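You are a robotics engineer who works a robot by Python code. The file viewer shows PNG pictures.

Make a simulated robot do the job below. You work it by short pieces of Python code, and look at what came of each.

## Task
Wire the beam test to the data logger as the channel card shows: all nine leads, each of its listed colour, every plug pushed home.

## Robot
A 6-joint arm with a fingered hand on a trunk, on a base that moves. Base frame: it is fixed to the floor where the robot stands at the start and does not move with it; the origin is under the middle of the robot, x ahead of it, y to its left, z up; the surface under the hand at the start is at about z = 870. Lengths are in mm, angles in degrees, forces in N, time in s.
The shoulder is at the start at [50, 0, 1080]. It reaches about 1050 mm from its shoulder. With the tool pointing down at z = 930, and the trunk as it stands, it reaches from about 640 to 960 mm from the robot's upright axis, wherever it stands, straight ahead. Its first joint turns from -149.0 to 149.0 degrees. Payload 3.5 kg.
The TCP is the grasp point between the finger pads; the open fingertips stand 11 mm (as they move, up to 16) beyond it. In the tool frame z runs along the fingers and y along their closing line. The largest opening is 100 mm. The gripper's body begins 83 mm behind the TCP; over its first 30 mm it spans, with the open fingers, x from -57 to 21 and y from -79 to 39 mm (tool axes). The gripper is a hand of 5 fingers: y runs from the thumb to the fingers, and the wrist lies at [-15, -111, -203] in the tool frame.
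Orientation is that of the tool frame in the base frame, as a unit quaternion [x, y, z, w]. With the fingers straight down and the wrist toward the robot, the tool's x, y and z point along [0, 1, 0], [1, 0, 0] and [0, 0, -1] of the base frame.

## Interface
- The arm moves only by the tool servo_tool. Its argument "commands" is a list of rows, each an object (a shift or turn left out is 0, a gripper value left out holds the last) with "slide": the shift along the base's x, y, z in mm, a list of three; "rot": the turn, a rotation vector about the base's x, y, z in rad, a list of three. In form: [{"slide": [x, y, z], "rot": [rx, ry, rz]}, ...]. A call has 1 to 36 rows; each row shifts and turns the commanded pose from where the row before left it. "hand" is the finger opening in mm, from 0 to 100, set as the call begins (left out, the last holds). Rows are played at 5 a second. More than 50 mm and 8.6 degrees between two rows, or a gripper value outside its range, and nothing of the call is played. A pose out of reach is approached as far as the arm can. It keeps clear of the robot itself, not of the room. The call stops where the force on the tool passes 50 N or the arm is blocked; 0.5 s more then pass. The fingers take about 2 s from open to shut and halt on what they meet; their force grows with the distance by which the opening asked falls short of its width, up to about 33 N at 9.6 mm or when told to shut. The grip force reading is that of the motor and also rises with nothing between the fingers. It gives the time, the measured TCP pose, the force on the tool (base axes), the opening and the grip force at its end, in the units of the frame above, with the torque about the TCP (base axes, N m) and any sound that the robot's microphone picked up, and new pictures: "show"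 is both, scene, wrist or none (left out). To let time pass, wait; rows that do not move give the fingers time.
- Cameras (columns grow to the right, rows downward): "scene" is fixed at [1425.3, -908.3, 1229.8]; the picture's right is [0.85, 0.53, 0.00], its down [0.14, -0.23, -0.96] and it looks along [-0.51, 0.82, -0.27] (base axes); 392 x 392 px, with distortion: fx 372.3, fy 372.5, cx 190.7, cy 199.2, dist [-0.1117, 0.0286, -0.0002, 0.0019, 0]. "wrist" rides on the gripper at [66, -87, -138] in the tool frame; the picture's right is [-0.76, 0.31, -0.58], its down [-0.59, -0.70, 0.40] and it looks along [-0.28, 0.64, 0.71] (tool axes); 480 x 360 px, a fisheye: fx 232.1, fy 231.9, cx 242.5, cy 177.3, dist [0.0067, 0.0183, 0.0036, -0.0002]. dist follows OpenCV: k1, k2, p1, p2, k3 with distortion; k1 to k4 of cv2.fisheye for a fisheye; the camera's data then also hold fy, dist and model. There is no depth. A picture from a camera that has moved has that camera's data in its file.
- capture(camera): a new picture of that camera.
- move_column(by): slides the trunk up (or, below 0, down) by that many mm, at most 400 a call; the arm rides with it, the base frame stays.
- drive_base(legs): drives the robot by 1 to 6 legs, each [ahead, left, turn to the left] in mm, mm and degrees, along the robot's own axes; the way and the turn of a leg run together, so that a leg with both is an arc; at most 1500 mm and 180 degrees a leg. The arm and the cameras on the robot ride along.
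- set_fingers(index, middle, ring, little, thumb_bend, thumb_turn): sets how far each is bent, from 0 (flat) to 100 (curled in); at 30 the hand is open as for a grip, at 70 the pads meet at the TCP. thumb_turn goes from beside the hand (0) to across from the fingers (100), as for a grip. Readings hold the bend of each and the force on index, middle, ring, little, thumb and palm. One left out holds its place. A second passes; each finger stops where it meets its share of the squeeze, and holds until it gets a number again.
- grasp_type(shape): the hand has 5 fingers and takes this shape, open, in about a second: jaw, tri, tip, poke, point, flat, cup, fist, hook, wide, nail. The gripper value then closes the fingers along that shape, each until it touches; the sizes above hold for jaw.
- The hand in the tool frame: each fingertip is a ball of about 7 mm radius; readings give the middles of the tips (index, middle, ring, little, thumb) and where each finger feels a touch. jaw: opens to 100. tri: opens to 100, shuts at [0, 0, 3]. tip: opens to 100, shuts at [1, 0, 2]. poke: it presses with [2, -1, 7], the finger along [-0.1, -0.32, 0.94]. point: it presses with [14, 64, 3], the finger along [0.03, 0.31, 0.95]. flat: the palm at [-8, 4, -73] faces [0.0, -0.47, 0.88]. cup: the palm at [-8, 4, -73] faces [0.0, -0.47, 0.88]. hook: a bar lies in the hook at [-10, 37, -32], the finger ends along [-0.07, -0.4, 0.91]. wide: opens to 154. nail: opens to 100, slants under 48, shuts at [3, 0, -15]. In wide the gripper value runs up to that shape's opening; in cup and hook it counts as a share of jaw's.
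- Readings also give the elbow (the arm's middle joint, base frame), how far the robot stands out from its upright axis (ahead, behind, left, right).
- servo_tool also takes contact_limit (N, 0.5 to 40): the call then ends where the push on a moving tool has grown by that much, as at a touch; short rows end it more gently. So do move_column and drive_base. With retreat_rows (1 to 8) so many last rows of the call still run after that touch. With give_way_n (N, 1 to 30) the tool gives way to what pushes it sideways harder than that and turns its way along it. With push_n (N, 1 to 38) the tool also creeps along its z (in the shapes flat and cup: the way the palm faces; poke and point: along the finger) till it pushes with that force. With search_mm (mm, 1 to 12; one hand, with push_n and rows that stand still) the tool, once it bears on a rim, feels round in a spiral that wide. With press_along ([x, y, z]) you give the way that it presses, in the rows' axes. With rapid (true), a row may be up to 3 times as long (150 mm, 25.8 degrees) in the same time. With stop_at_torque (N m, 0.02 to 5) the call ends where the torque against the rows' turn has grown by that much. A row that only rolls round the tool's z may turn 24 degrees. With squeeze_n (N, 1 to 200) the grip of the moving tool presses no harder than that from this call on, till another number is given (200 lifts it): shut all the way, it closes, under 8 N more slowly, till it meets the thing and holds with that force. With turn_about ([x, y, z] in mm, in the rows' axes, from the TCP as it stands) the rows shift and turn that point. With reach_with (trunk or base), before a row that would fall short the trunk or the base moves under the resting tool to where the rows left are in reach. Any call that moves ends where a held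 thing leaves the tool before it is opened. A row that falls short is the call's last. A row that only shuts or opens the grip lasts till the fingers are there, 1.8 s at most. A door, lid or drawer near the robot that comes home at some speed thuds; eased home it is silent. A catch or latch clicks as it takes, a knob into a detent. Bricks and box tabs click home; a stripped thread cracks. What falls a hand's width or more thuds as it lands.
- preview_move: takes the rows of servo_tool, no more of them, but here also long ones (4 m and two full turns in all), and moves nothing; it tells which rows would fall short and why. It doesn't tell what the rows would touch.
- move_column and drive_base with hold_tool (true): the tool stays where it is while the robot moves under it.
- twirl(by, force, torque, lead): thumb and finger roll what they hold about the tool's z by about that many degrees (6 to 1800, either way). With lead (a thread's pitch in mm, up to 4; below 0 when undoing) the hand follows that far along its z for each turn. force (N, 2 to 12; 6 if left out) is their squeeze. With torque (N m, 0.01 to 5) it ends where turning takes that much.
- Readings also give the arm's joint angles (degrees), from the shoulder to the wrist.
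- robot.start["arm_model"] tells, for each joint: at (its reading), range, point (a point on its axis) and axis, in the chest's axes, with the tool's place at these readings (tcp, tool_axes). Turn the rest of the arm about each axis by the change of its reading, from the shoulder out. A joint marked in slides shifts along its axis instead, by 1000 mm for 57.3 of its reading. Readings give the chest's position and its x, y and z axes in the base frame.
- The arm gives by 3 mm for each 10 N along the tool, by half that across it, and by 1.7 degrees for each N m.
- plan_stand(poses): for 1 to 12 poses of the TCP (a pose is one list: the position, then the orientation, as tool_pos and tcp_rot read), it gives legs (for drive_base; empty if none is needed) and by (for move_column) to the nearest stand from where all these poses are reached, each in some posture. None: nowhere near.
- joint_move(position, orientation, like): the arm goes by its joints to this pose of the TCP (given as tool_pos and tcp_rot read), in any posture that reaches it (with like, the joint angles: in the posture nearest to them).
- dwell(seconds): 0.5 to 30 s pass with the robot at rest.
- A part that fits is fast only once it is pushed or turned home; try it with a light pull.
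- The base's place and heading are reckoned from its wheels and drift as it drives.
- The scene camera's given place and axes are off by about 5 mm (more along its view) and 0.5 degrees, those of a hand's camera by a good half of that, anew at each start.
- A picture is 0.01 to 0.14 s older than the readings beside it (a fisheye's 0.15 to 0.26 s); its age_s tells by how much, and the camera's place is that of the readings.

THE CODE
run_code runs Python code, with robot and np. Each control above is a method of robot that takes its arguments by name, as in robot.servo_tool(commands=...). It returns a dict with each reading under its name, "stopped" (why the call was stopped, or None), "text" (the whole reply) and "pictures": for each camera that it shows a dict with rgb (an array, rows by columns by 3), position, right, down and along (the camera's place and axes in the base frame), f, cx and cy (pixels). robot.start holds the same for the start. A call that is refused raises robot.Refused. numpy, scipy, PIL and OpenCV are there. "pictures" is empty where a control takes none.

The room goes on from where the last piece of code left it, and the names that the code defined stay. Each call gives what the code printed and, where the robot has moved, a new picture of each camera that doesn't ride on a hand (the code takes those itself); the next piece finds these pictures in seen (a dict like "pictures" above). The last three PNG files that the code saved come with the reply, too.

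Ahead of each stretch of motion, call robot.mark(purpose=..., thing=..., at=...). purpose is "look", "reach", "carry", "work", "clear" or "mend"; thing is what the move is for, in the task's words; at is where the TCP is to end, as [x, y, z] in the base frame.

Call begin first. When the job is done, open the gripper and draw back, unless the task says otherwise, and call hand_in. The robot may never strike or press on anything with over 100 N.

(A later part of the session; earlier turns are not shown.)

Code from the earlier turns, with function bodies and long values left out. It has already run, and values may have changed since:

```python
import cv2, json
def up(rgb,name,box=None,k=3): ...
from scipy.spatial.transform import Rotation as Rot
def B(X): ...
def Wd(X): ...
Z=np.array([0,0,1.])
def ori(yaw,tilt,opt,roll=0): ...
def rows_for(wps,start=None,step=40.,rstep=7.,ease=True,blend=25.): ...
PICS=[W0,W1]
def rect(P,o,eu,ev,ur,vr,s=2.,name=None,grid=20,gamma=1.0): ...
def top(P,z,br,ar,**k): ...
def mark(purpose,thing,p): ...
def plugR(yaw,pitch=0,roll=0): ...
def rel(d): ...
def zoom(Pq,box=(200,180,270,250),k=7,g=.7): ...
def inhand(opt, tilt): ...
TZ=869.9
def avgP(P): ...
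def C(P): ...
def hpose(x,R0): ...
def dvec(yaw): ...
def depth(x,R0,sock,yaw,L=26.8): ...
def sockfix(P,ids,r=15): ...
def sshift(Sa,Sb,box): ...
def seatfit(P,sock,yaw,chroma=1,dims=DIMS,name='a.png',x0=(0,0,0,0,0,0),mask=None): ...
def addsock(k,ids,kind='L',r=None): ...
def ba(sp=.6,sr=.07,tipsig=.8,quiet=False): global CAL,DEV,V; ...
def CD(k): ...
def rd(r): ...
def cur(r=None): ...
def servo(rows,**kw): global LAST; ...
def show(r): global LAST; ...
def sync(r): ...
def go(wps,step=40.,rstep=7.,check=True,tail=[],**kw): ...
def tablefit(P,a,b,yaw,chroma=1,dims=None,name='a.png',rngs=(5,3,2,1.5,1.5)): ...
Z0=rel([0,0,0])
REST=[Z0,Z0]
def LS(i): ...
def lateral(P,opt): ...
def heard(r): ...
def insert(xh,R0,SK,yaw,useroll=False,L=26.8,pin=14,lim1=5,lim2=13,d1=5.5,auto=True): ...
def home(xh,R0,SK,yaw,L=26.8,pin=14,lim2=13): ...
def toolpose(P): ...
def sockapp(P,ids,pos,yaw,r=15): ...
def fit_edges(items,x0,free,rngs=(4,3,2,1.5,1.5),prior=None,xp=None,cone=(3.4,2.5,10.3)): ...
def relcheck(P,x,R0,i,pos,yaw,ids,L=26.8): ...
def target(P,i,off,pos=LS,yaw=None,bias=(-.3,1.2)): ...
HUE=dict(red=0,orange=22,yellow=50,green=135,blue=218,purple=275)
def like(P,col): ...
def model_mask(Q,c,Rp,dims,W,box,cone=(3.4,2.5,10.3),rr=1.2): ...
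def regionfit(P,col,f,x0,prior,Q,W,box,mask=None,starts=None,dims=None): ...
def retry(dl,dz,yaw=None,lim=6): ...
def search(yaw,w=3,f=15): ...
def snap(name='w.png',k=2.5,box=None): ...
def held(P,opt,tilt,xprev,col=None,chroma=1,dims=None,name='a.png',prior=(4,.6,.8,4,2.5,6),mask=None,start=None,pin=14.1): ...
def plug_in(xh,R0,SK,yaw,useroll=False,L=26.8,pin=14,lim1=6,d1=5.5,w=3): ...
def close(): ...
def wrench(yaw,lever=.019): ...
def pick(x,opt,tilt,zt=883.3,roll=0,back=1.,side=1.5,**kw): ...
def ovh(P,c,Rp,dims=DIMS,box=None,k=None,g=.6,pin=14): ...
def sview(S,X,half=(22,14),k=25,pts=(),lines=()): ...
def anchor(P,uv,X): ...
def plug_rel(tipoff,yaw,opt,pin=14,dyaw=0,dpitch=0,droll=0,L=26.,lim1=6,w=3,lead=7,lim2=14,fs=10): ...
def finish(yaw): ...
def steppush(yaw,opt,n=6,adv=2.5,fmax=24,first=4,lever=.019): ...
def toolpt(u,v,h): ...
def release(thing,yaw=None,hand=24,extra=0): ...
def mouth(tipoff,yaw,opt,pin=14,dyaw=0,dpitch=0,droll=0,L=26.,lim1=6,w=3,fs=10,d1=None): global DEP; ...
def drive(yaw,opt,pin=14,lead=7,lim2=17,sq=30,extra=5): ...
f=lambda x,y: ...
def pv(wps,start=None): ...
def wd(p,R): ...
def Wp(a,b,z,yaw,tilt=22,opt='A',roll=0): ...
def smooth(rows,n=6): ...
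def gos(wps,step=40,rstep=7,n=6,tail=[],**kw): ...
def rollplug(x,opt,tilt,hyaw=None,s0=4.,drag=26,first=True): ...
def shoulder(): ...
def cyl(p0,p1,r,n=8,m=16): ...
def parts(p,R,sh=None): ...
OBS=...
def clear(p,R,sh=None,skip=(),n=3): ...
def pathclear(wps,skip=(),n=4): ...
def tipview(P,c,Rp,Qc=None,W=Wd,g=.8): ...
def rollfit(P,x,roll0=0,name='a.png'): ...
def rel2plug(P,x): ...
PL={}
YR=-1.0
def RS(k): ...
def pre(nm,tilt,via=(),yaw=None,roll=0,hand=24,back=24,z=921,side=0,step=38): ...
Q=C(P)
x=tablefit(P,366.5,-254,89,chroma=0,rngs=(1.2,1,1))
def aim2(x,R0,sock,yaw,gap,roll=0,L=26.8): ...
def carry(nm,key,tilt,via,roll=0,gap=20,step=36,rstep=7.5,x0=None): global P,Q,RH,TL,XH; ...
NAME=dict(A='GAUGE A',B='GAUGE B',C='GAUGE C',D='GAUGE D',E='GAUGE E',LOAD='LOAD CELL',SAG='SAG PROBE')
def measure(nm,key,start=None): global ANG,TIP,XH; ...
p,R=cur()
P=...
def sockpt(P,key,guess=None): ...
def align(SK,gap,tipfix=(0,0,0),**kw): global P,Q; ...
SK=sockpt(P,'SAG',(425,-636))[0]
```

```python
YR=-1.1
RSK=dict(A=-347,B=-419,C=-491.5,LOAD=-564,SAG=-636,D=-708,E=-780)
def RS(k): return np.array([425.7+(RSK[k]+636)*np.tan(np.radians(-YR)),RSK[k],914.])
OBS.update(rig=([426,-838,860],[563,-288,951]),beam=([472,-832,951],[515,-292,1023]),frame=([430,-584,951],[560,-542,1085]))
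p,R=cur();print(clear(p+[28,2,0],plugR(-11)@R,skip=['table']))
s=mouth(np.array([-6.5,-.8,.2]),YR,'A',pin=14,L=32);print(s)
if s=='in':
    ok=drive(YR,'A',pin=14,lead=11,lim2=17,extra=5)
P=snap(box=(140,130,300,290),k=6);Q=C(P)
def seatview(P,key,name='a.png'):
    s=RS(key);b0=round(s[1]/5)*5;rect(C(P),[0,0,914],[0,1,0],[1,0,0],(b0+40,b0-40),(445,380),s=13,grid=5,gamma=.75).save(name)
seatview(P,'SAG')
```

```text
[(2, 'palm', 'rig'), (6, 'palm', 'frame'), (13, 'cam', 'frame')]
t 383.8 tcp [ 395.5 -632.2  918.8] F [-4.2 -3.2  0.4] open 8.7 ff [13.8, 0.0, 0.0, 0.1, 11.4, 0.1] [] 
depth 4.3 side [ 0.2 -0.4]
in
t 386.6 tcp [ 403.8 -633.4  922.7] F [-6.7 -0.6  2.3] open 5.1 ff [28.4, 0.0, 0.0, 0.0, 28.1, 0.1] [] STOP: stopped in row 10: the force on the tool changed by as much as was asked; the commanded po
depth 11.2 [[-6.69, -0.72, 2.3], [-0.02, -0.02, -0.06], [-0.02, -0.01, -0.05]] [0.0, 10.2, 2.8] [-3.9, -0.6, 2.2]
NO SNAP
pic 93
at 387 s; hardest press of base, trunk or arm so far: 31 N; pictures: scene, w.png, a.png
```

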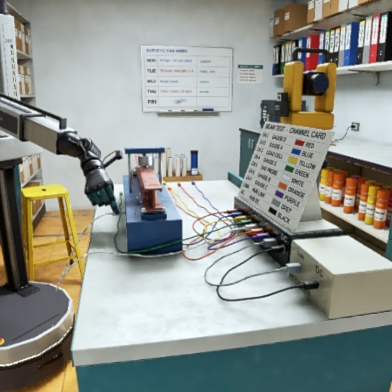

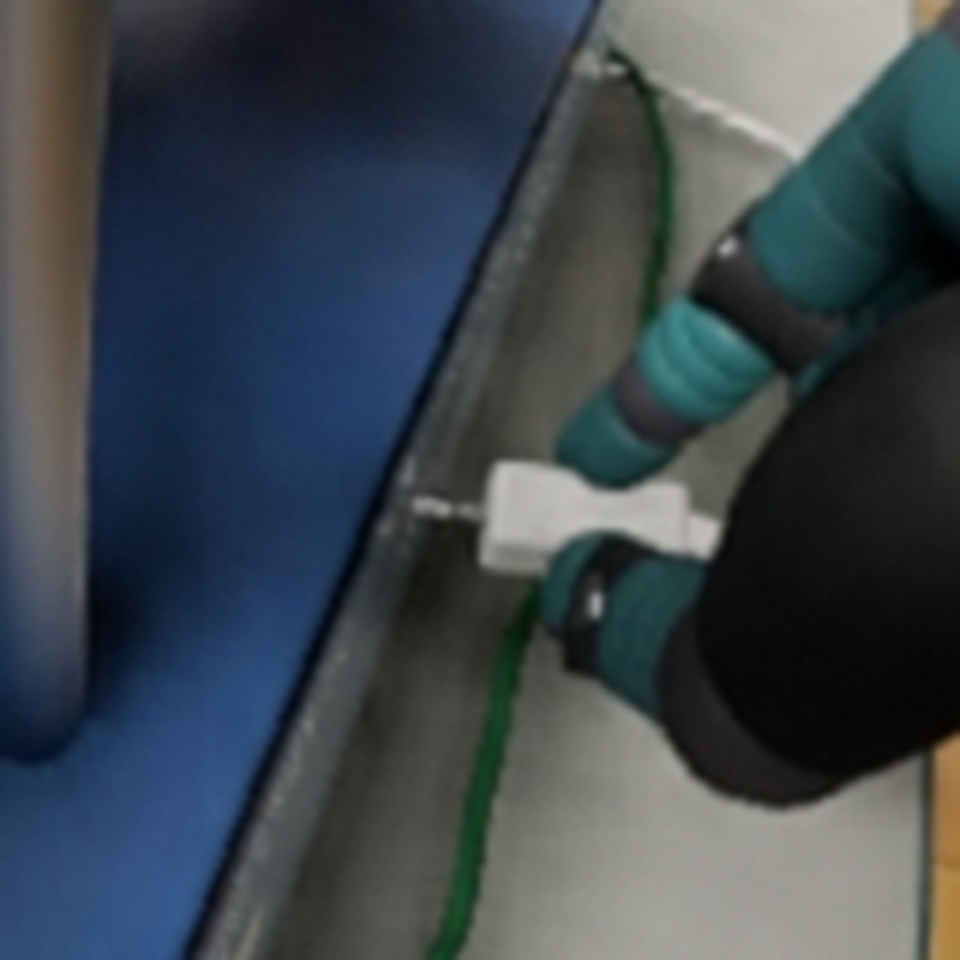

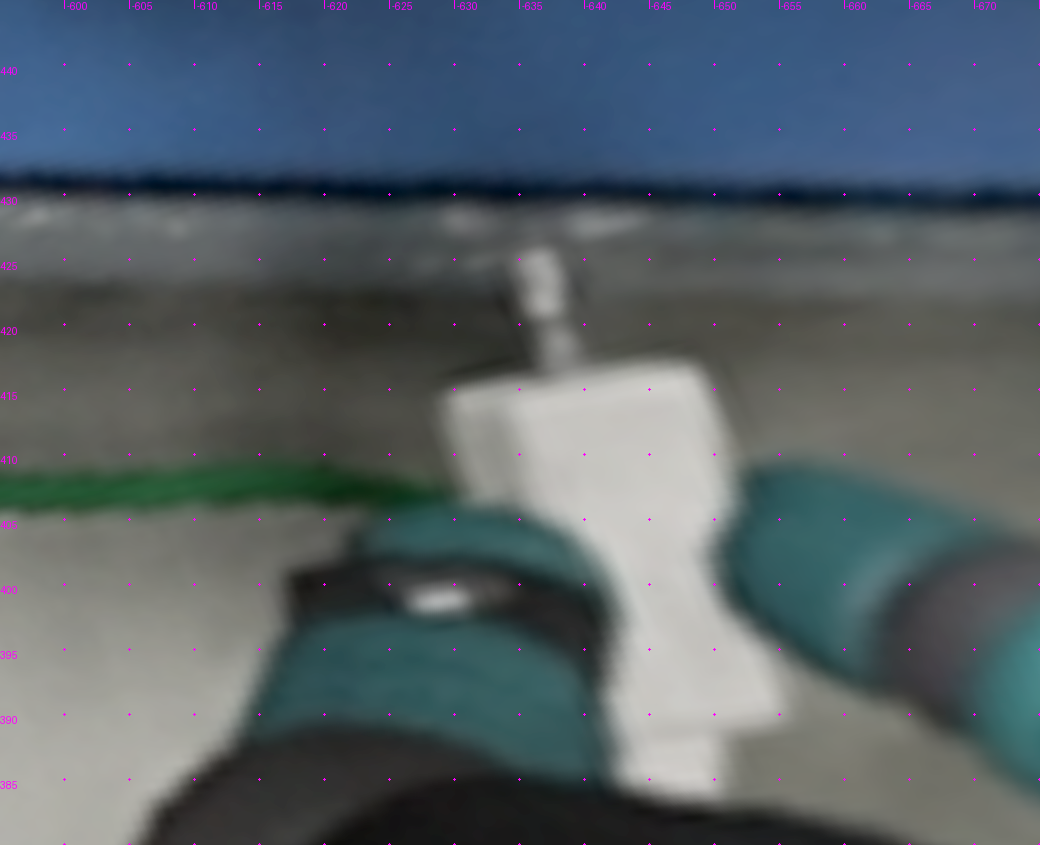

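```python
Rs=plugR(YR)
r=servo([rel(Rs@np.array([.1,1.4,-.6]))]*4+REST);show(r);print(r['touch'][0],r['touch'][4],[np.round(v,2).tolist() for v in wrench(YR,.026)])
P=snap(name=None);Q=C(P);seatview(P,'SAG')
```

```text
t 387.8 tcp [ 403.5 -628.1  918.3] F [-5.4 -4.1  4.2] open 5.9 ff [29.7, 0.0, 0.1, 0.0, 25.9, 0.0] [] 
[1.1, 10.7, 3.7] [-1.6, -1.3, 2.4] [[-5.37, -4.19, 4.2], [-0.02, -0.05, -0.11], [-0.0, 0.04, -0.0]]
pic 94
at 388 s; hardest press of base, trunk or arm so far: 31 N; pictures: scene, a.png
```

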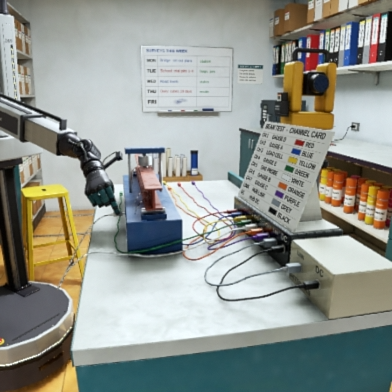

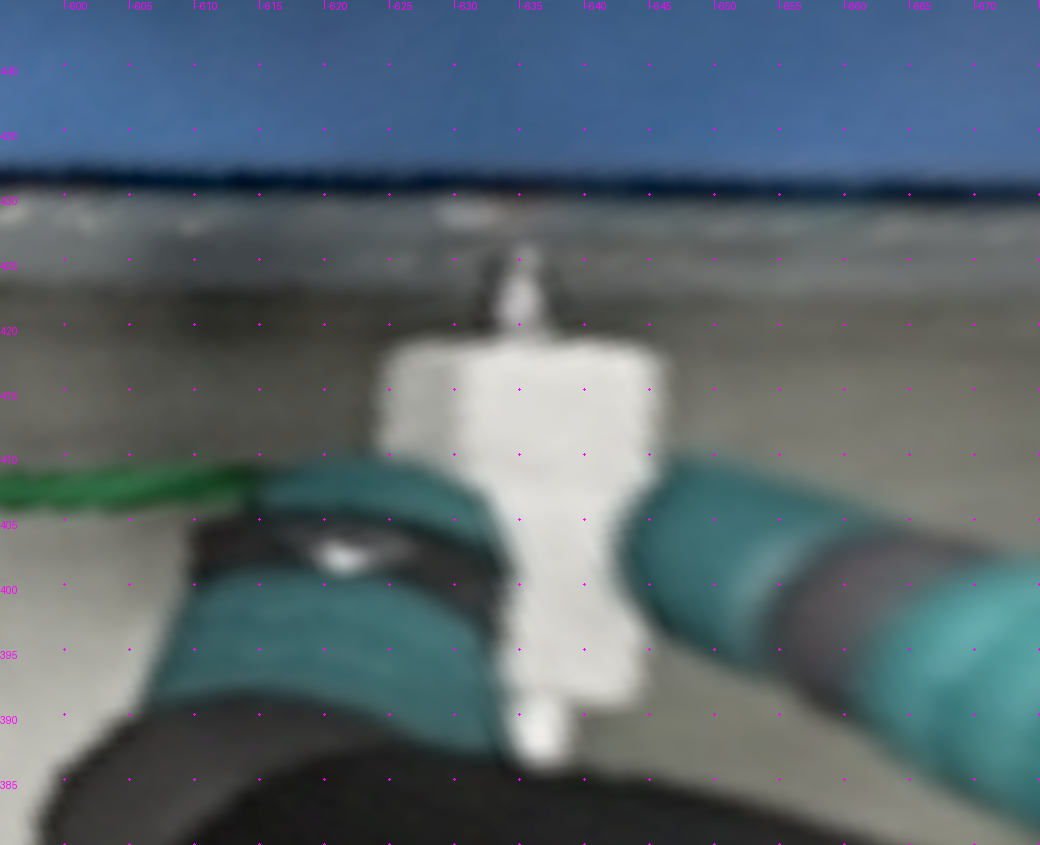

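```python
def parts(p,R,sh=None):
    sh=shoulder() if sh is None else sh
    w=p+R@np.array([-15,-111,-203.]);f=(w-sh)/np.linalg.norm(w-sh);fl=R@np.array([0,.6,.8]);ax=np.cross(f,fl);ax/=np.linalg.norm(ax)
    T=lambda X:p+np.array(X,float)@R.T
    th=np.vstack([cyl(T([0,-25,-12]),T([0,-35,-28]),12,2,8),cyl(T([0,-35,-28]),T([0,-42,-58]),16,3,8),cyl(T([0,-42,-58]),T([-5,-35,-95]),22,3,8)])
    return dict(arm=cyl(w-f*400,w-f*95,55,12),roll=cyl(w-f*95,w,37,5),pitch=cyl(w-ax*65,w+ax*65,33,7),flange=cyl(w,w+fl*125,36,7),thumb=th,
      cam=cyl(T([66,-87,-138])-R@np.array([-.28,.64,.71])*25,T([66,-87,-138])+R@np.array([-.28,.64,.71])*3,20,2),
      palm=T([[x,y,z] for x in np.linspace(-57,22,5) for y,z in[(42,-75),(30,-100),(5,-75),(-20,-105)]]+[[x,33,-45] for x in(-50,-28,-8,14)]+[[x,y,z] for x in(-46,-28,-8) for y,z in[(30,-18),(10,-14)]]))
p,R=cur()
for yw in (0,-6,-12): print(yw,clear(p+[11,1,1],plugR(yw)@R,skip=['table']))
r=servo([dict(slide=list(map(float,Wd(Rs@np.array([1.3,.1,.35])))),rot=[0,0,float(np.radians(-1.3))])]*4);show(r);print(r['touch'][0],r['touch'][4],[np.round(v,2).tolist() for v in wrench(YR,.021)])
if not heard(r): r=steppush(YR,'A',n=2,adv=2.2,fmax=24,first=2.2,lever=.021)
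P=snap(name=None);Q=C(P);seatview(P,'SAG')
```

```text
0 [(2, 'thumb', 'rig'), (12, 'thumb', 'frame'), (22, 'cam', 'frame')]
-6 [(-1, 'thumb', 'rig'), (8, 'thumb', 'frame'), (18, 'cam', 'beam')]
-12 [(-5, 'thumb', 'rig'), (2, 'thumb', 'frame'), (11, 'cam', 'beam')]
t 389.2 tcp [ 407.7 -629.5  920.4] F [-8.7 -2.9  2.7] open 6.7 ff [28.1, 0.0, 0.0, 0.0, 25.0, 0.1] [] 
[0.0, 11.1, 2.0] [-4.6, 0.5, 1.6] [[-8.68, -3.09, 2.7], [-0.01, 0.01, -0.13], [0.0, 0.03, -0.07]]
0 adv 2.2 dyaw -3.0 dl 0.2 dz 0.4 F [-8.3 -2.9  3.3] Mpin [0.0, -0.02, -0.07] [] [-0.5, 11.9, 2.9] [-5.3, 0.7, 2.0]
1 adv 4.4 dyaw -2.1 dl 0.2 dz 0.1 F [-10.1  -3.9   3.2] Mpin [-0.05, -0.01, -0.1] [] [0.4, 12.0, 2.8] [-5.4, 1.5, 0.1]
pic 95
at 391 s; hardest press of base, trunk or arm so far: 31 N; pictures: scene, a.png
```

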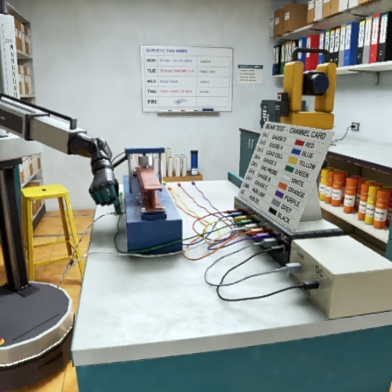

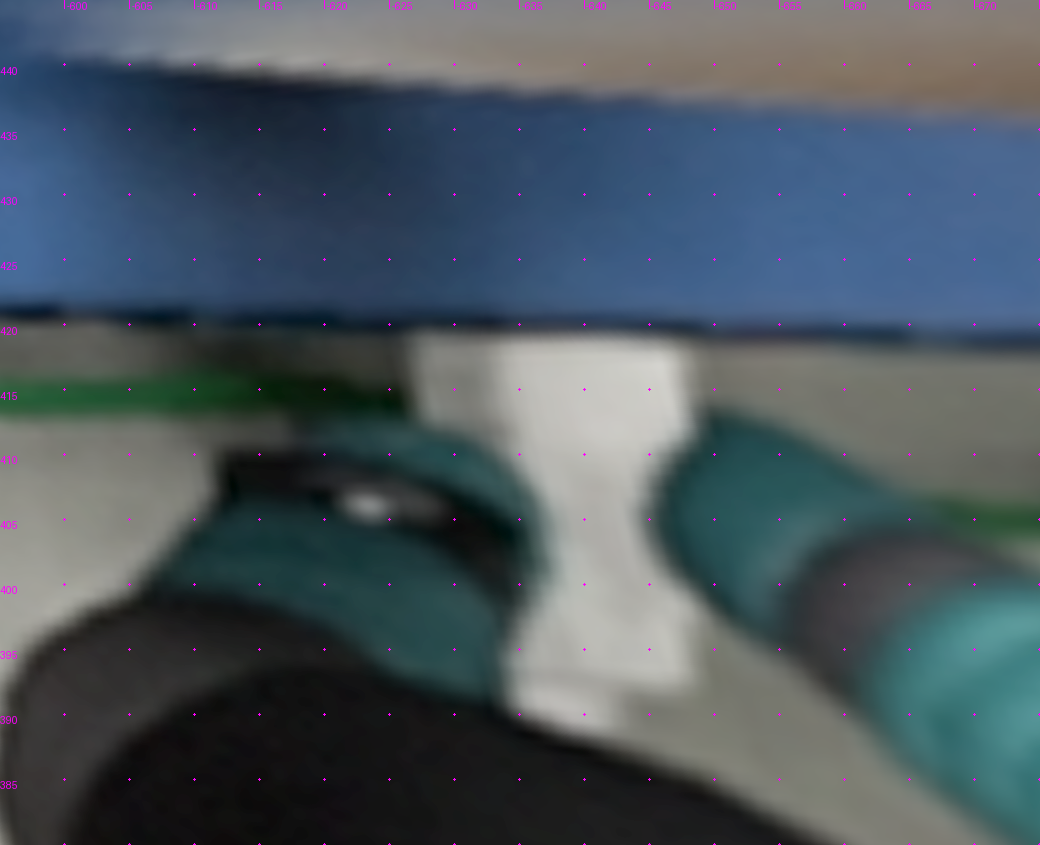

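```python
p,R=cur();print(p,Rot.from_matrix(R@ori(YR,27,'A').T).as_euler('ZYX',degrees=True),clear(p,R,skip=['table']));print(LAST['fingertips'][0],LAST['fingertips'][4],LAST['joint angles'])
for i in (0,4): print(p+R@np.array(LAST['fingertips'][i]),p+R@np.array(LAST['touch'][i]))
S=seen['scene'];zoom(S,(92,185,136,229),20,.7).save('s.png')
up(P['rgb'],'w.png',None,2)
```

```text
[ 411.7 -628.   920.5] [-15.5   2.6 -14.1] [(-1, 'thumb', 'rig'), (8, 'thumb', 'frame'), (15, 'cam', 'beam')]
[0.5, 15.6, 3.2] [-7.0, -3.0, -0.6] [-0.5, 77.3, 0.0, 10.7, -52.4, -41.5, 97.7]
[ 409.  -643.7  921.7] [ 409.8 -640.2  921.2]
[ 405.9 -623.9  917.5] [ 406.4 -628.6  918.6]
at 391 s; hardest press of base, trunk or arm so far: 31 N; pictures: s.png, w.png
```

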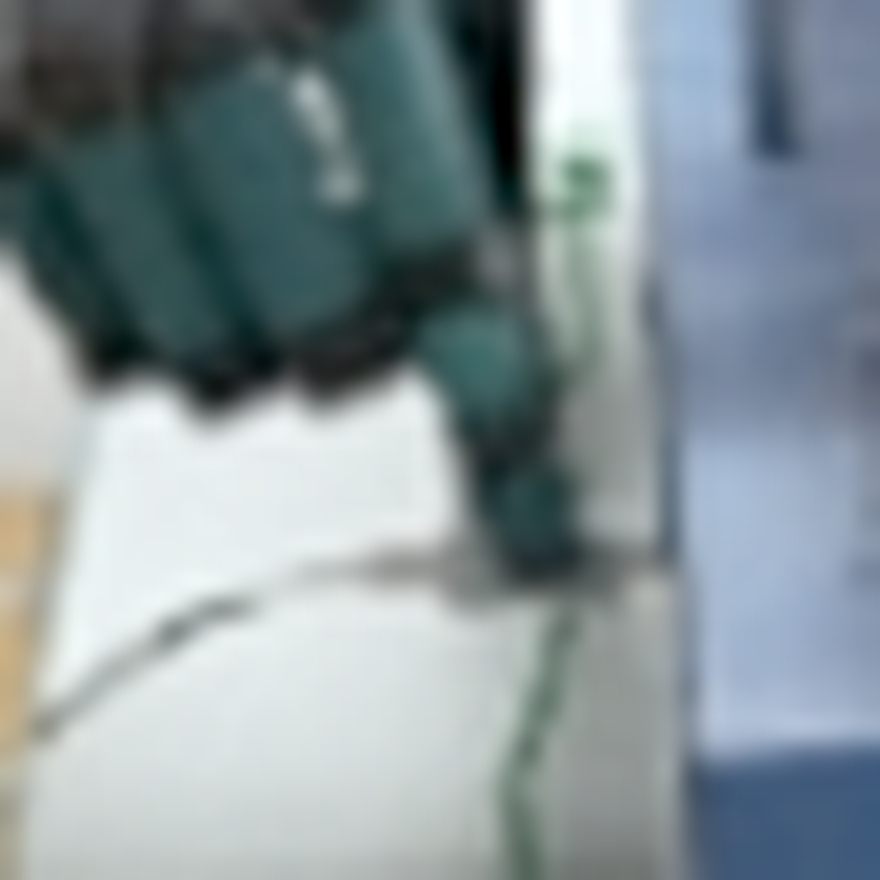

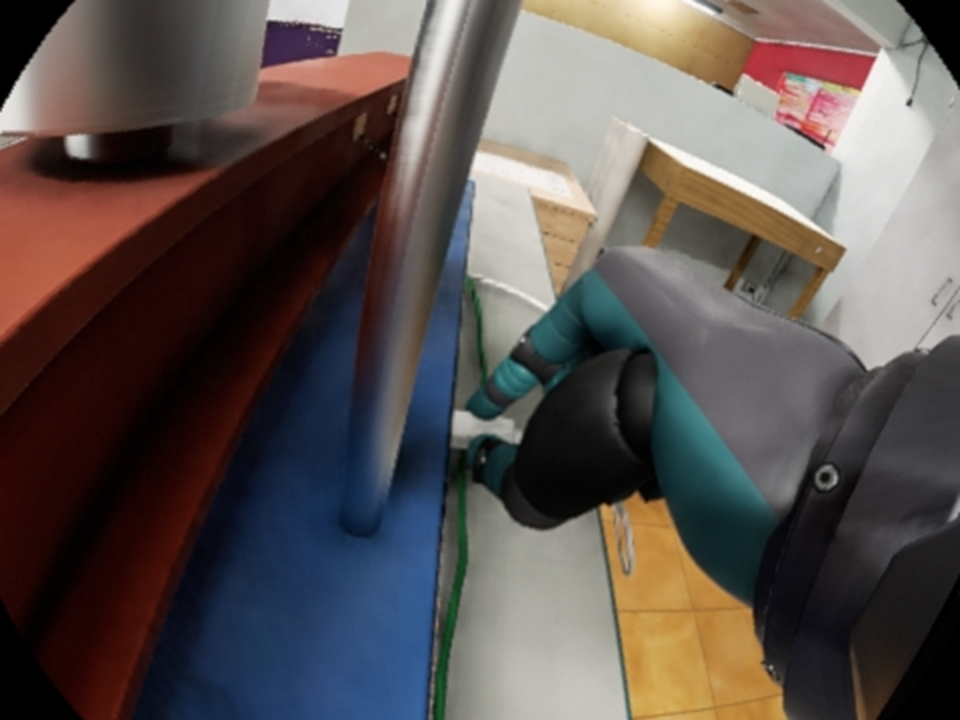

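```python
Rg=ori(YR-7,27,'A',-10);ct=np.array([398.5,-635.3,915.])
tg=ct-Rg@np.array([.5,1.5,2.7]);print(tg,clear(tg+[14,0,0],Rg,skip=['table']))
mark('mend','white lead plug (new grip)',tg)
r=servo([rel([-2,-.8,0])]*2+[Z0],hand=21);show(r)
r=go([(tg,Rg)],step=4,rstep=3,tail=REST);print(r['fingertips'][0],r['fingertips'][4],r.get('touch'))
P=snap(box=(140,130,300,290),k=6);Q=C(P);seatview(P,'SAG')
S=robot.capture(camera='scene')['pictures']['scene'];zoom(S,(92,185,136,229),20,.7).save('s.png')
```

```text
[ 397.1 -633.2  916.9] [(5, 'thumb', 'rig'), (6, 'cam', 'frame'), (18, 'thumb', 'frame')]
t 392.3 tcp [ 410.8 -627.5  919.3] F [-0.   0.1 -0.7] open 21.3 ff [0.1, 0.0, 0.1, 0.1, 0.1, 0.0] [] 
t 394.1 tcp [ 396.3 -633.1  916.7] F [-0.9  0.7  0.5] open 21.1 ff [0.0, 0.1, 0.0, 0.1, 0.1, 0.0] [] 
[-0.4, 18.6, 3.7] [-0.3, -18.4, 3.1] None
pic 96
at 394 s; hardest press of base, trunk or arm so far: 31 N; pictures: scene, w.png, a.png, s.png
```

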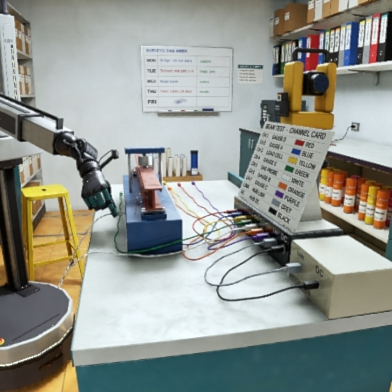

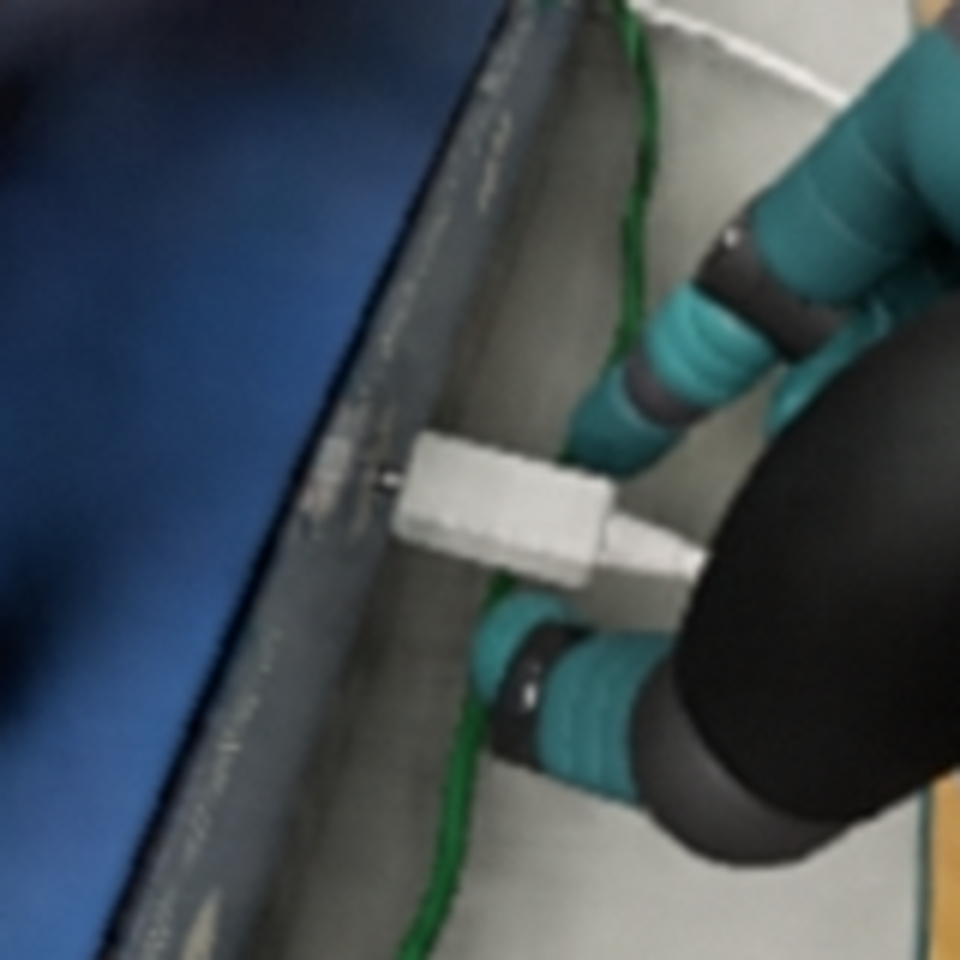

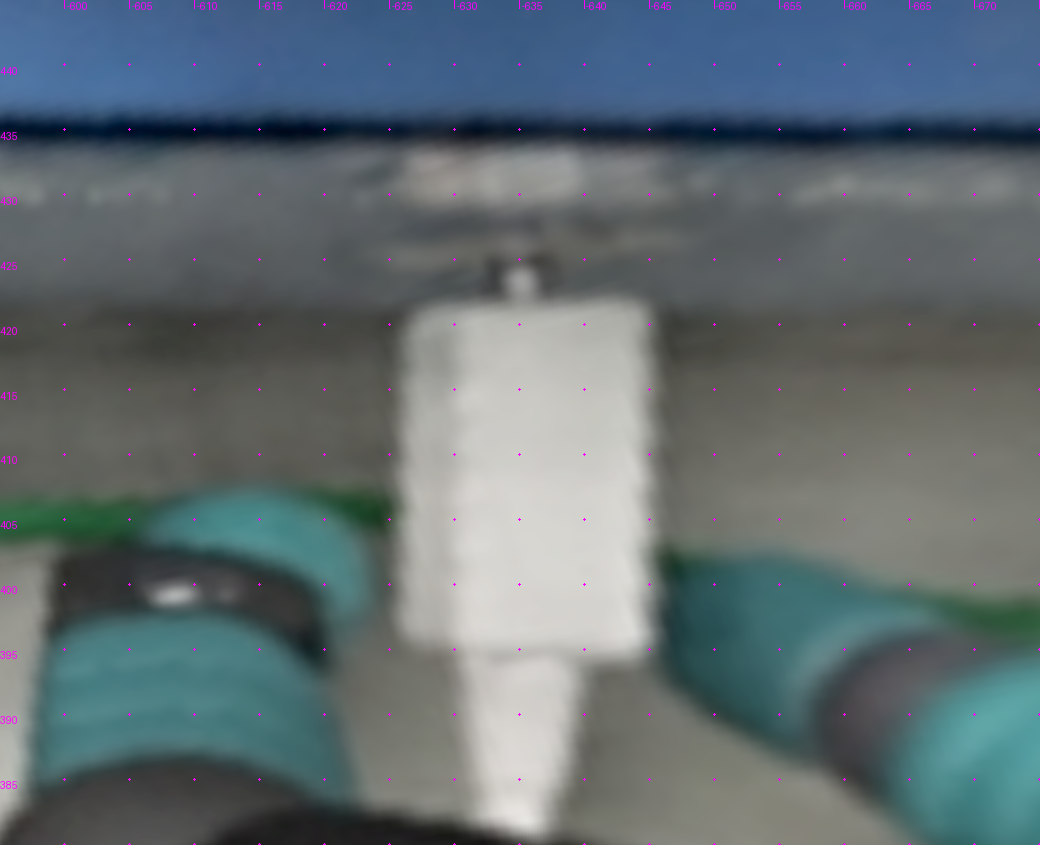

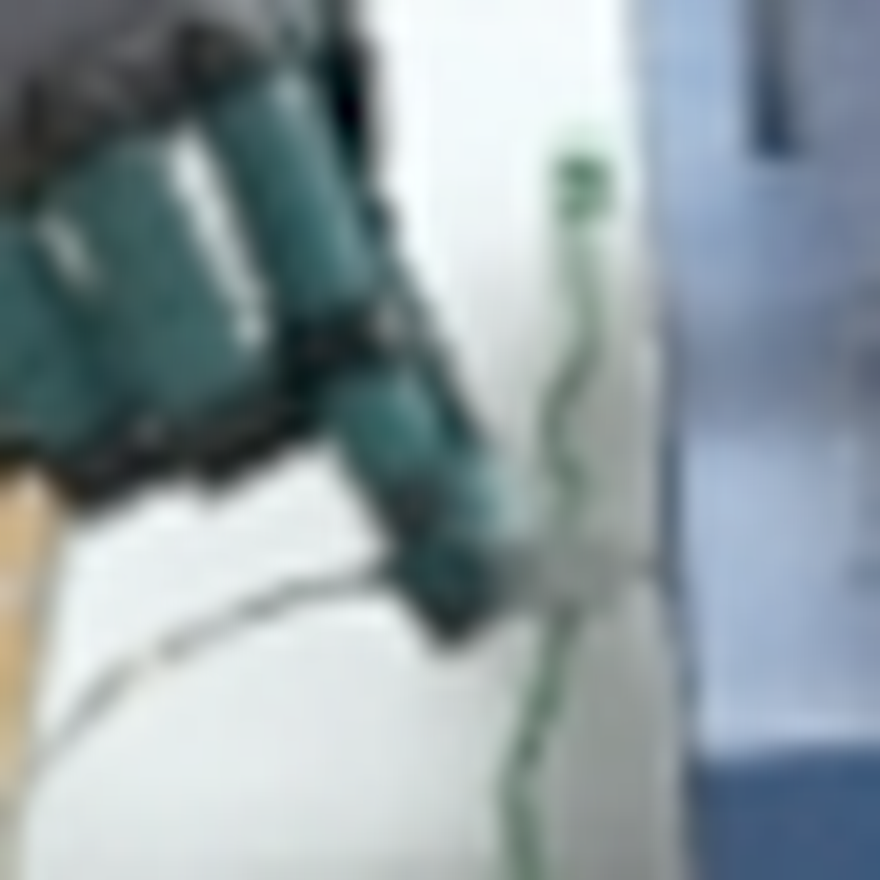

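```python
mark('work','white lead plug into SAG PROBE',cur()[0]+[13,0,0])
r=servo([rel(Rs@np.array([2.2,0,.2]))]*2);
r=servo([Z0]*2,hand=0,squeeze_n=24);show(r);print(r['touch'][0],r['touch'][4])
def shove(n=6,lead=0,lim=20,step=1.5,left=0.):
    Rs=plugR(YR);F=Rs.T@B(LAST['force']);lat=np.clip(np.array([0,F[1],F[2]])*.2,-1,1)*(np.hypot(F[1],F[2])>2)
    rows=[dict(slide=list(map(float,Wd(Rs@(np.array([step,left/n,0])+(lat if k==0 else 0))))),rot=[0,0,float(np.radians(-lead/n))]) for k in range(n)]
    r=servo(rows,contact_limit=lim);show(r);print(r['touch'][0],r['touch'][4],[np.round(v,2).tolist() for v in wrench(YR,.021)]);return r
r=shove(7,lead=3)
P=snap(name=None);Q=C(P);seatview(P,'SAG')
```

```text
t 396.7 tcp [ 401.4 -633.5  916.7] F [ 0.4  0.  -0.2] open 5.7 ff [20.6, 0.0, 0.0, 0.0, 20.8, 0.0] [] 
[1.0, 7.4, 2.4] [-0.4, -5.0, 2.5]
t 398.6 tcp [ 404.4 -632.6  916.6] F [-15.3   2.4   0.8] open 5.4 ff [20.1, 0.0, 0.0, 0.1, 23.1, 0.1] [] 
[0.0, 6.8, 2.9] [-2.9, -3.5, 0.8] [[-15.34, 2.07, 0.8], [-0.02, 0.03, -0.08], [-0.02, -0.02, -0.12]]
pic 97
at 399 s; hardest press of base, trunk or arm so far: 31 N; pictures: scene, a.png
```

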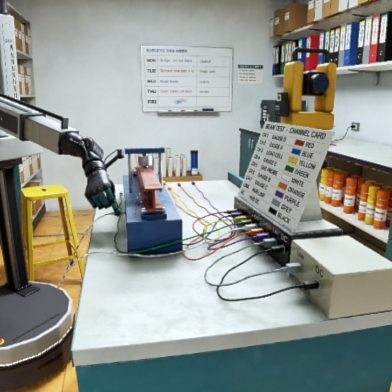

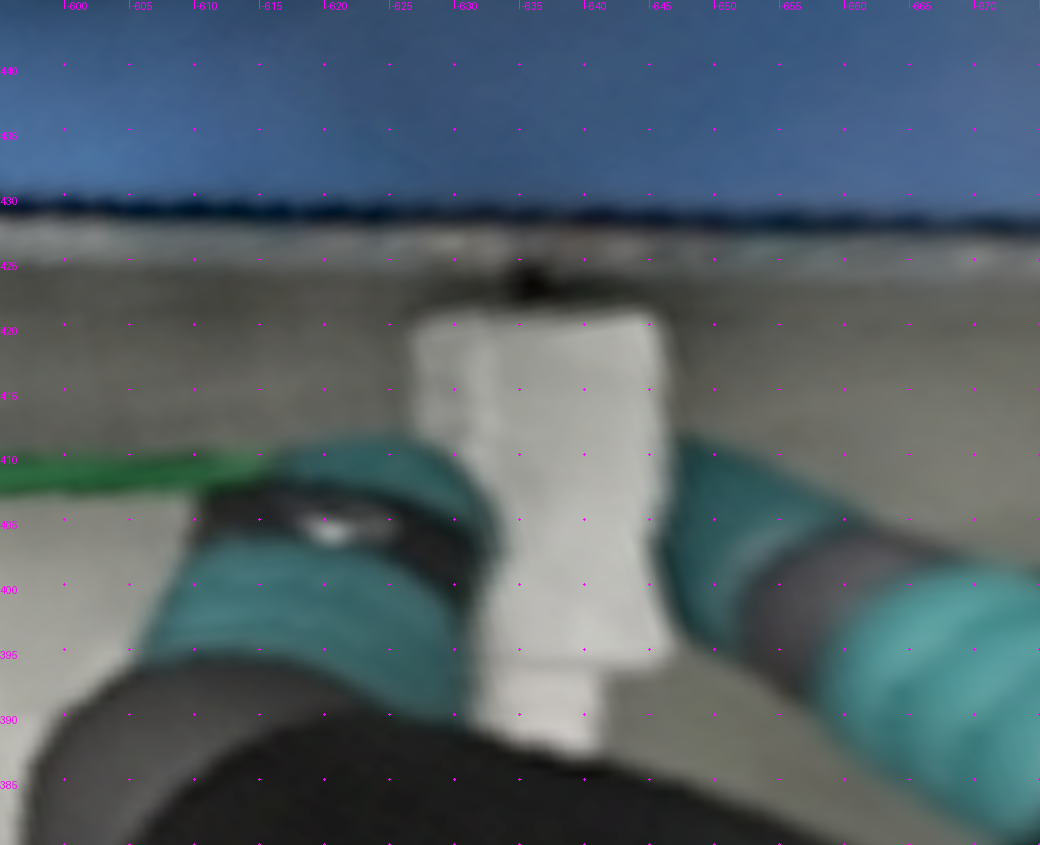

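```python
r=shove(4,lead=3,lim=8,step=1.4,left=.3)
P=snap(name=None);Q=C(P);seatview(P,'SAG')
```

```text
t 399.9 tcp [ 410.3 -632.9  918.3] F [-15.7   2.6  -0.7] open 5.3 ff [20.2, 0.0, 0.0, 0.0, 22.8, 0.0] ['heard: snap'] 
[0.3, 7.3, 1.8] [-3.1, -3.8, 1.0] [[-15.78, 2.33, -0.7], [0.03, 0.0, -0.06], [0.02, -0.08, -0.11]]
pic 98
at 400 s; hardest press of base, trunk or arm so far: 31 N; pictures: scene, a.png
```

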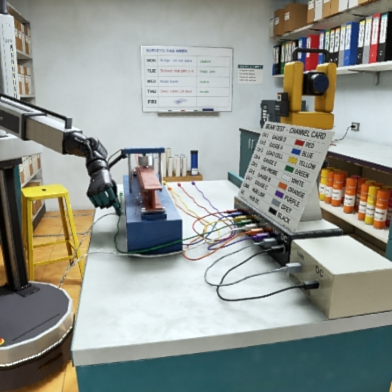

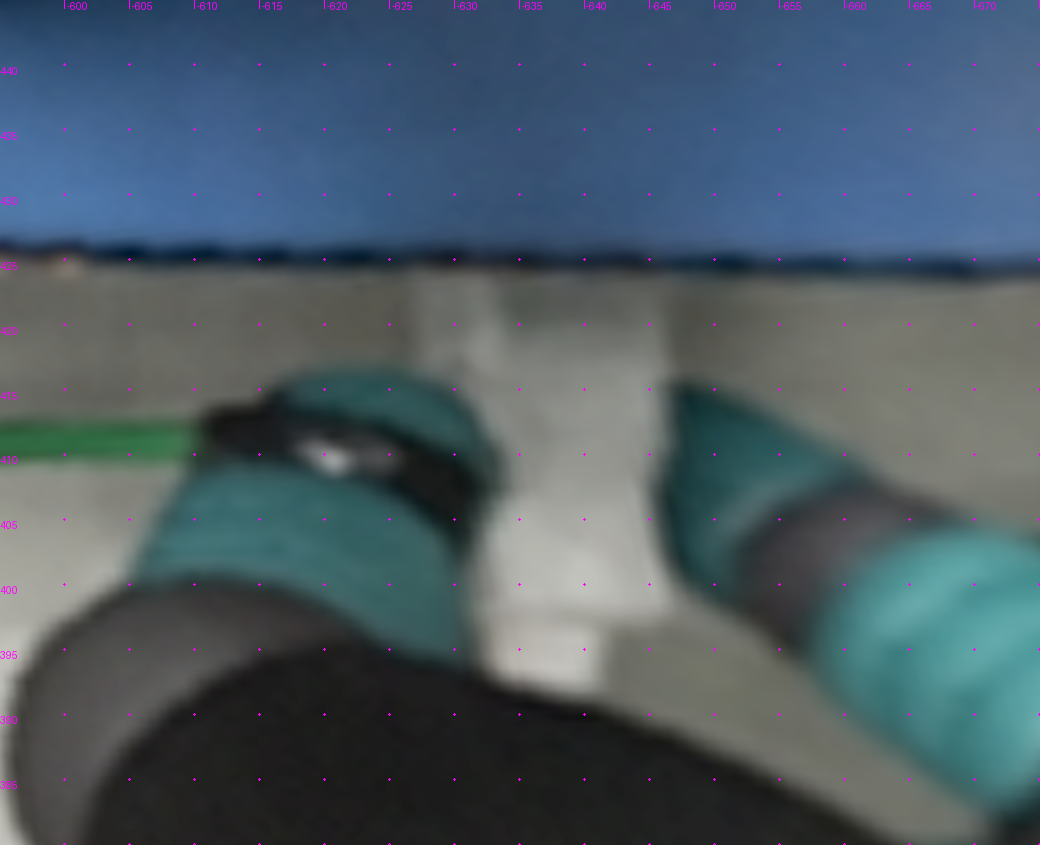

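```python
def letgo(nm):
    p,R=cur();F=-B(LAST['force'])@dvec(YR);mark('clear',nm+' lead plug',p+[-25,0,50])
    r=servo([rel(-dvec(YR)*max(F-2,0)*.5/2)]*2+[Z0],hand=22);show(r);p,R=cur()
    return [(p+[-5,0,14],R),(p+[-24,0,55],R)]
via=letgo('white')
PL['green']=np.array([420.5,-256,88.5])
x=PL['green'];Rg=ori(60,24,'A',3)
P,x=pre('green',24,via=via+[(np.array([385,-470,1010.]),ori(25,24,'A',0)),(np.array([395,-300,985.]),Rg)],yaw=60,roll=3,hand=30,back=14,side=16,z=925)
```

```text
t 401.0 tcp [ 411.6 -632.2  917. ] F [ 0.6 -0.1  0.2] open 23.5 ff [0.0, 0.0, 0.1, 0.0, 0.0, 0.0] [] 
clear (0, 'palm', 'rig', 39)
Traceback (most recent call last):
  File "code161", line 8, in <module>
    P,x=pre('green',24,via=via+[(np.array([385,-470,1010.]),ori(25,24,'A',0)),(np.array([395,-300,985.]),Rg)],yaw=60,roll=3,hand=30,back=14,side=16,z=925)
        ~~~^^^^^^^^^^^^^^^^^^^^^^^^^^^^^^^^^^^^^^^^^^^^^^^^^^^^^^^^^^^^^^^^^^^^^^^^^^^^^^^^^^^^^^^^^^^^^^^^^^^^^^^^^^^^^^^^^^^^^^^^^^^^^^^^^^^^^^^^^^^^^^^
  File "code150", line 5, in pre
    assert min(pc[0][3:] or pc[0])>8,pc
           ^^^^^^^^^^^^^^^^^^^^^^^^^
AssertionError: ([4, 5, 11, 17, 24, 32, 33, 34, 36, 37, 39, 43, 46, 44, 43, 41, 42, 43, 46, 52, 59, 69, 74, 71, 69, 66, 63, 60, 57, 54, 51, 49, 46, 42, 33, 24, 16, 7, 2, 0], (0, 'palm', 'rig', 39))
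at 401 s; hardest press of base, trunk or arm so far: 31 N; pictures: scene
```

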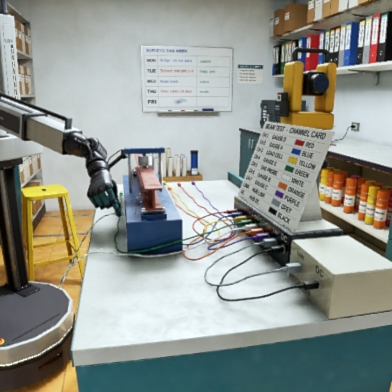

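```python
def clear(p,R,sh=None,skip=(),n=3):
    out=[]
    for k,X in parts(p,R,sh).items():
        X=X.copy();X[:,0]-=(X[:,1]+636)*.0192
        for o,(lo,hi) in OBS.items():
            if o in skip: continue
            q=np.maximum(np.array(lo)-X,X-np.array(hi));dd=np.linalg.norm(np.maximum(q,0),axis=1)+np.minimum(q.max(1),0);out.append((round(float(dd.min())),k,o))
    return sorted(out)[:n]
OBS.update(rig=([426,-838,860],[557,-288,951]),beam=([467,-832,951],[510,-292,1023]),frame=([429,-584,951],[556,-542,1085]))
for op in (24,36):
  for yw in (30,40,50,60):
    Rg=ori(yw,24,'A',0);tg=np.array([435.5,-259,880.5])-Rg@np.array([0,op/2+7.5,3.5]);print(op,yw,tg,clear(tg,Rg,skip=['table'],n=2),tg+Rg@np.array([0,-op/2-8,3]),round(float(np.linalg.norm(tg+Rg@np.array([-15,-111,-203.])-shoulder()))))
for a_ in (395,388,380):
    for yw in (75,85,95): print(a_,yw,clear(np.array([a_,-262,882.]),ori(yw,24,'A',5),skip=['table'],n=1))
```

```text
24 30 [ 424.5 -242.8  883.7] [(11, 'palm', 'rig'), (38, 'palm', 'beam')] [ 415.6 -224.9  881. ] 463
24 40 [ 421.9 -245.   883.7] [(6, 'palm', 'rig'), (34, 'palm', 'beam')] [ 410.  -228.9  881. ] 467
24 50 [ 419.6 -247.6  883.7] [(2, 'palm', 'rig'), (30, 'palm', 'beam')] [ 405.1 -233.8  881. ] 477
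24 60 [ 417.9 -250.5  883.7] [(-1, 'palm', 'rig'), (27, 'palm', 'beam')] [ 401.2 -239.4  881. ] 493
36 30 [ 421.5 -237.6  883.7] [(13, 'palm', 'rig'), (42, 'palm', 'beam')] [ 409.6 -214.5  881. ] 458
36 40 [ 418.  -240.4  883.7] [(10, 'palm', 'rig'), (39, 'palm', 'beam')] [ 402.2 -219.7  881. ] 462
36 50 [ 415.1 -243.7  883.7] [(4, 'palm', 'rig'), (36, 'palm', 'beam')] [ 395.9 -226.1  881. ] 472
36 60 [ 412.7 -247.5  883.7] [(2, 'palm', 'rig'), (33, 'palm', 'beam')] [ 390.8 -233.4  881. ] 487
395 75 [(-1, 'palm', 'rig')]
395 85 [(-6, 'palm', 'rig')]
395 95 [(-16, 'palm', 'rig')]
388 75 [(6, 'palm', 'rig')]
388 85 [(-1, 'palm', 'rig')]
388 95 [(-9, 'palm', 'rig')]
380 75 [(10, 'palm', 'rig')]
380 85 [(7, 'palm', 'rig')]
380 95 [(-1, 'palm', 'rig')]
at 401 s; hardest press of base, trunk or arm so far: 31 N; pictures: none, as the robot has not moved
```

```python
for op in (30,40):
  for yw in (56,60,64):
    for ro in (0,-4):
        Rg=ori(yw,26,'A',ro);tg=np.array([429.5,-259,887.5])-Rg@np.array([0,op/2+7.5,3.5]);print(op,yw,ro,tg,clear(tg,Rg,skip=['table'],n=1),round((tg+Rg@np.array([0,-op/2-8,3]))[2],1),round(float(np.linalg.norm(tg+Rg@np.array([-15,-111,-203.])-shoulder()))),round(float(np.linalg.norm(tg+[0,0,35]+Rg@np.array([-15,-111,-203.])-shoulder()))))
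```

```text
30 56 0 [ 410.  -247.7  890.6] [(9, 'palm', 'rig')] 887.9 478 468
30 56 -4 [ 409.9 -247.6  889.1] [(13, 'palm', 'rig')] 884.8 469 459
30 60 0 [ 409.2 -249.1  890.6] [(8, 'palm', 'rig')] 887.9 485 476
30 60 -4 [ 409.1 -249.   889.1] [(11, 'palm', 'rig')] 884.8 477 466
30 64 0 [ 408.6 -250.5  890.6] [(6, 'palm', 'rig')] 887.9 493 484
30 64 -4 [ 408.5 -250.4  889.1] [(9, 'palm', 'rig')] 884.8 485 475
40 56 0 [ 405.8 -244.9  890.6] [(12, 'palm', 'rig')] 887.9 473 463
40 56 -4 [ 405.7 -244.8  888.7] [(16, 'palm', 'rig')] 884.1 465 454
40 60 0 [ 404.9 -246.6  890.6] [(10, 'palm', 'rig')] 887.9 480 471
40 60 -4 [ 404.8 -246.5  888.7] [(14, 'palm', 'rig')] 884.1 472 462
40 64 0 [ 404.1 -248.3  890.6] [(9, 'palm', 'rig')] 887.9 489 479
40 64 -4 [ 404.  -248.3  888.7] [(12, 'palm', 'rig')] 884.1 480 470
at 401 s; hardest press of base, trunk or arm so far: 31 N; pictures: none, as the robot has not moved
```

```python
x=tablefit(PICS[90],420.5,-256,89,chroma=1,rngs=(2,1.5,1.2),name=None);PL['green']=x
Rg=ori(67,26,'A',0);tg=np.array([x[0]+9,x[1]-3.5,887.5])-Rg@np.array([0,27.5,3.5])
wps=via+[(np.array([385,-460,1000.]),ori(35,26,'A')),(np.array([390,-300,975.]),ori(72,26,'A')),(tg+[-3,0,36],ori(70,26,'A')),(tg+[0,0,4],Rg)]
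pc=pathclear(wps,skip=['table']);print(pc);assert min(pc[0][3:])>5
mark('reach','green lead plug',tg)
r=go(wps,step=38,rstep=8,tail=REST,hand=40)
P=snap(box=(140,110,340,310),k=5);Q=C(P)
x=tablefit(P,*x,chroma=1,rngs=(2,1.5,1.2));rel2plug(P,x)
```

```text
plug on bench [ 421.7 -256.9   86.4] 0.24
([4, 5, 11, 17, 24, 32, 33, 35, 36, 38, 40, 44, 46, 44, 43, 42, 40, 41, 41, 43, 47, 54, 63, 67, 65, 63, 60, 57, 54, 52, 49, 46, 43, 39, 36, 31, 26, 20, 14, 10, 13, 10, 8, 8], (4, 'cam', 'frame', 0))
t 405.5 tcp [ 403.8 -250.4  893.7] F [-2.2  0.1 -0.2] open 40.7 ff [0.0, 2.6, 0.0, 0.1, 0.0, 0.0] [] 
pic 99
plug on bench [ 422.8 -256.6   87.6] 0.23
index vs plug (fwd,left,up) [-3.2 -6.8 20.8]
thumb vs plug (fwd,left,up) [15.1 44.8 21.5]
at 405 s; hardest press of base, trunk or arm so far: 31 N; pictures: scene, w.png, a.png
```

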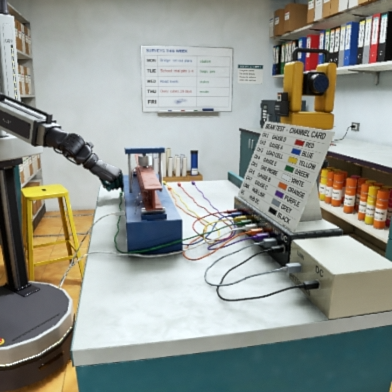

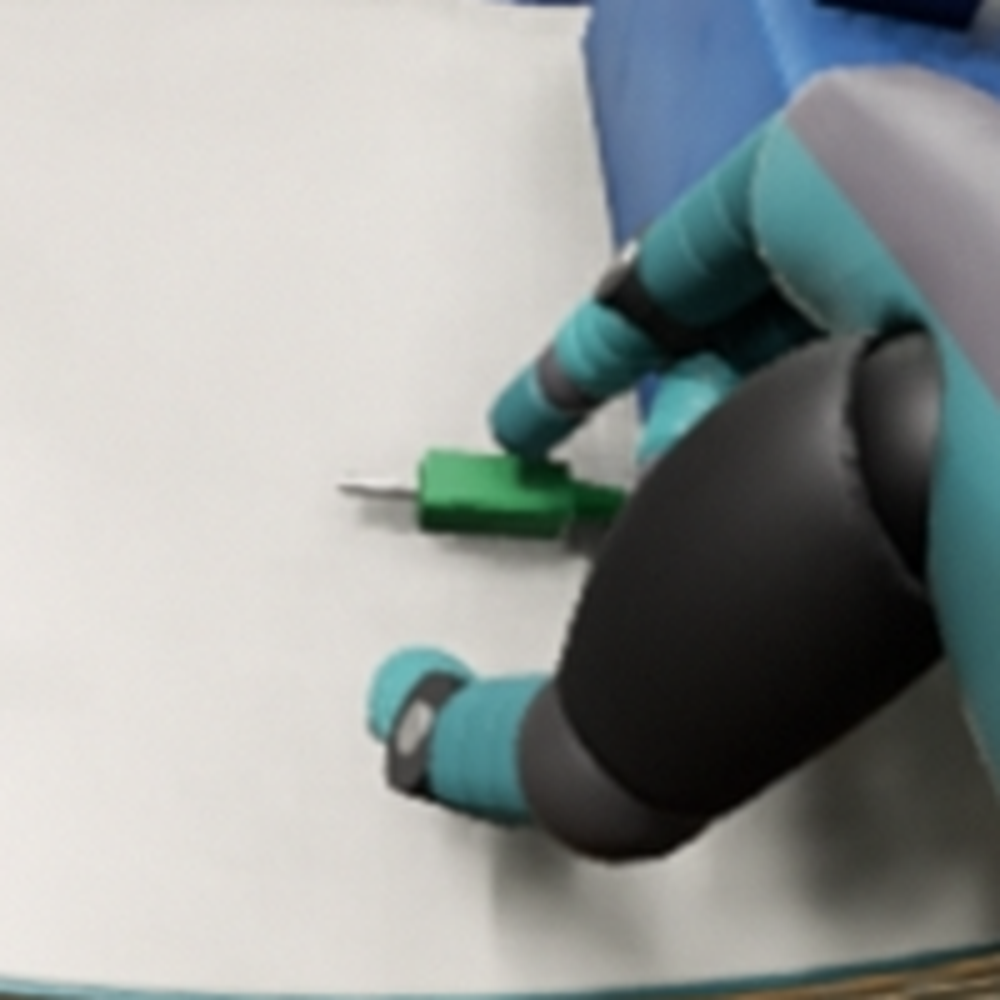

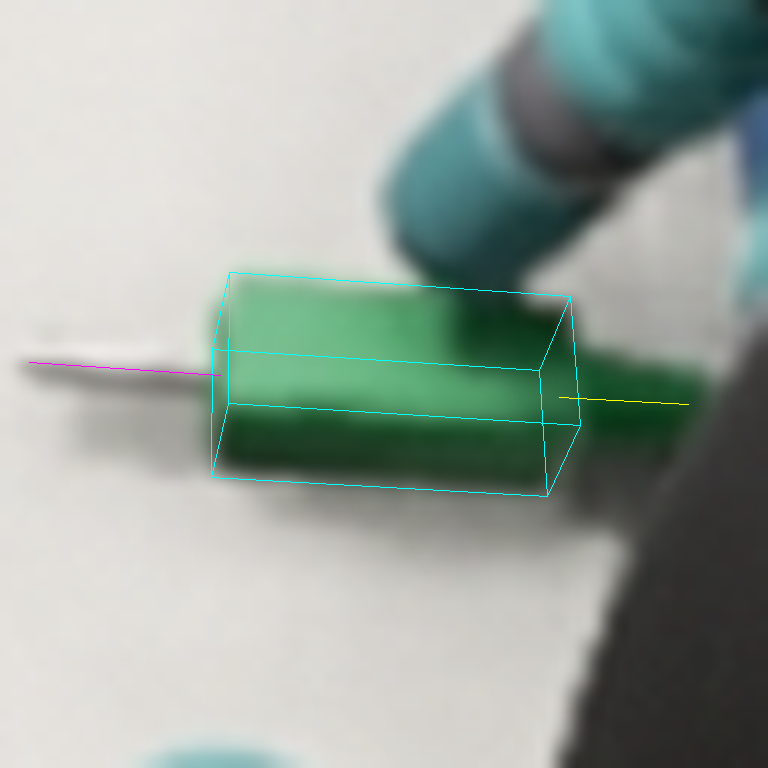

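```python
p,R=cur();ti=np.array(LAST['fingertips'][0]);it=p+R@ti
R2=ori(82,26,'A',3);p2=it+[-38,2,0]-R2@ti;p2[2]=p[2]
rows=[Z0,Z0]+rows_for([(p2,R2)],step=4.5,rstep=2)
mark('work','green lead plug (draw it clear of the rig)',p2-Z*6)
r=servo(rows,push_n=2,press_along=[0,0,-1]);show(r);print(r.get('touch'),r['fingertips'][0])
P=snap(box=(140,110,340,310),k=5);Q=C(P)
top(Q,TZ+5.5,(-215,-305),(440,350),s=9,name='b.png',grid=10)
```

```text
t 408.4 tcp [ 367.1 -256.9  892.1] F [-1.3 -0.6  0.5] open 42.7 ff [1.1, 0.0, 0.0, 0.0, 0.0, 0.0] [] 
[[-3.9, 26.3, 9.3], None, None, None, None] [0.6, 25.1, 2.7]
pic 100
at 408 s; hardest press of base, trunk or arm so far: 31 N; pictures: scene, w.png, b.png
```

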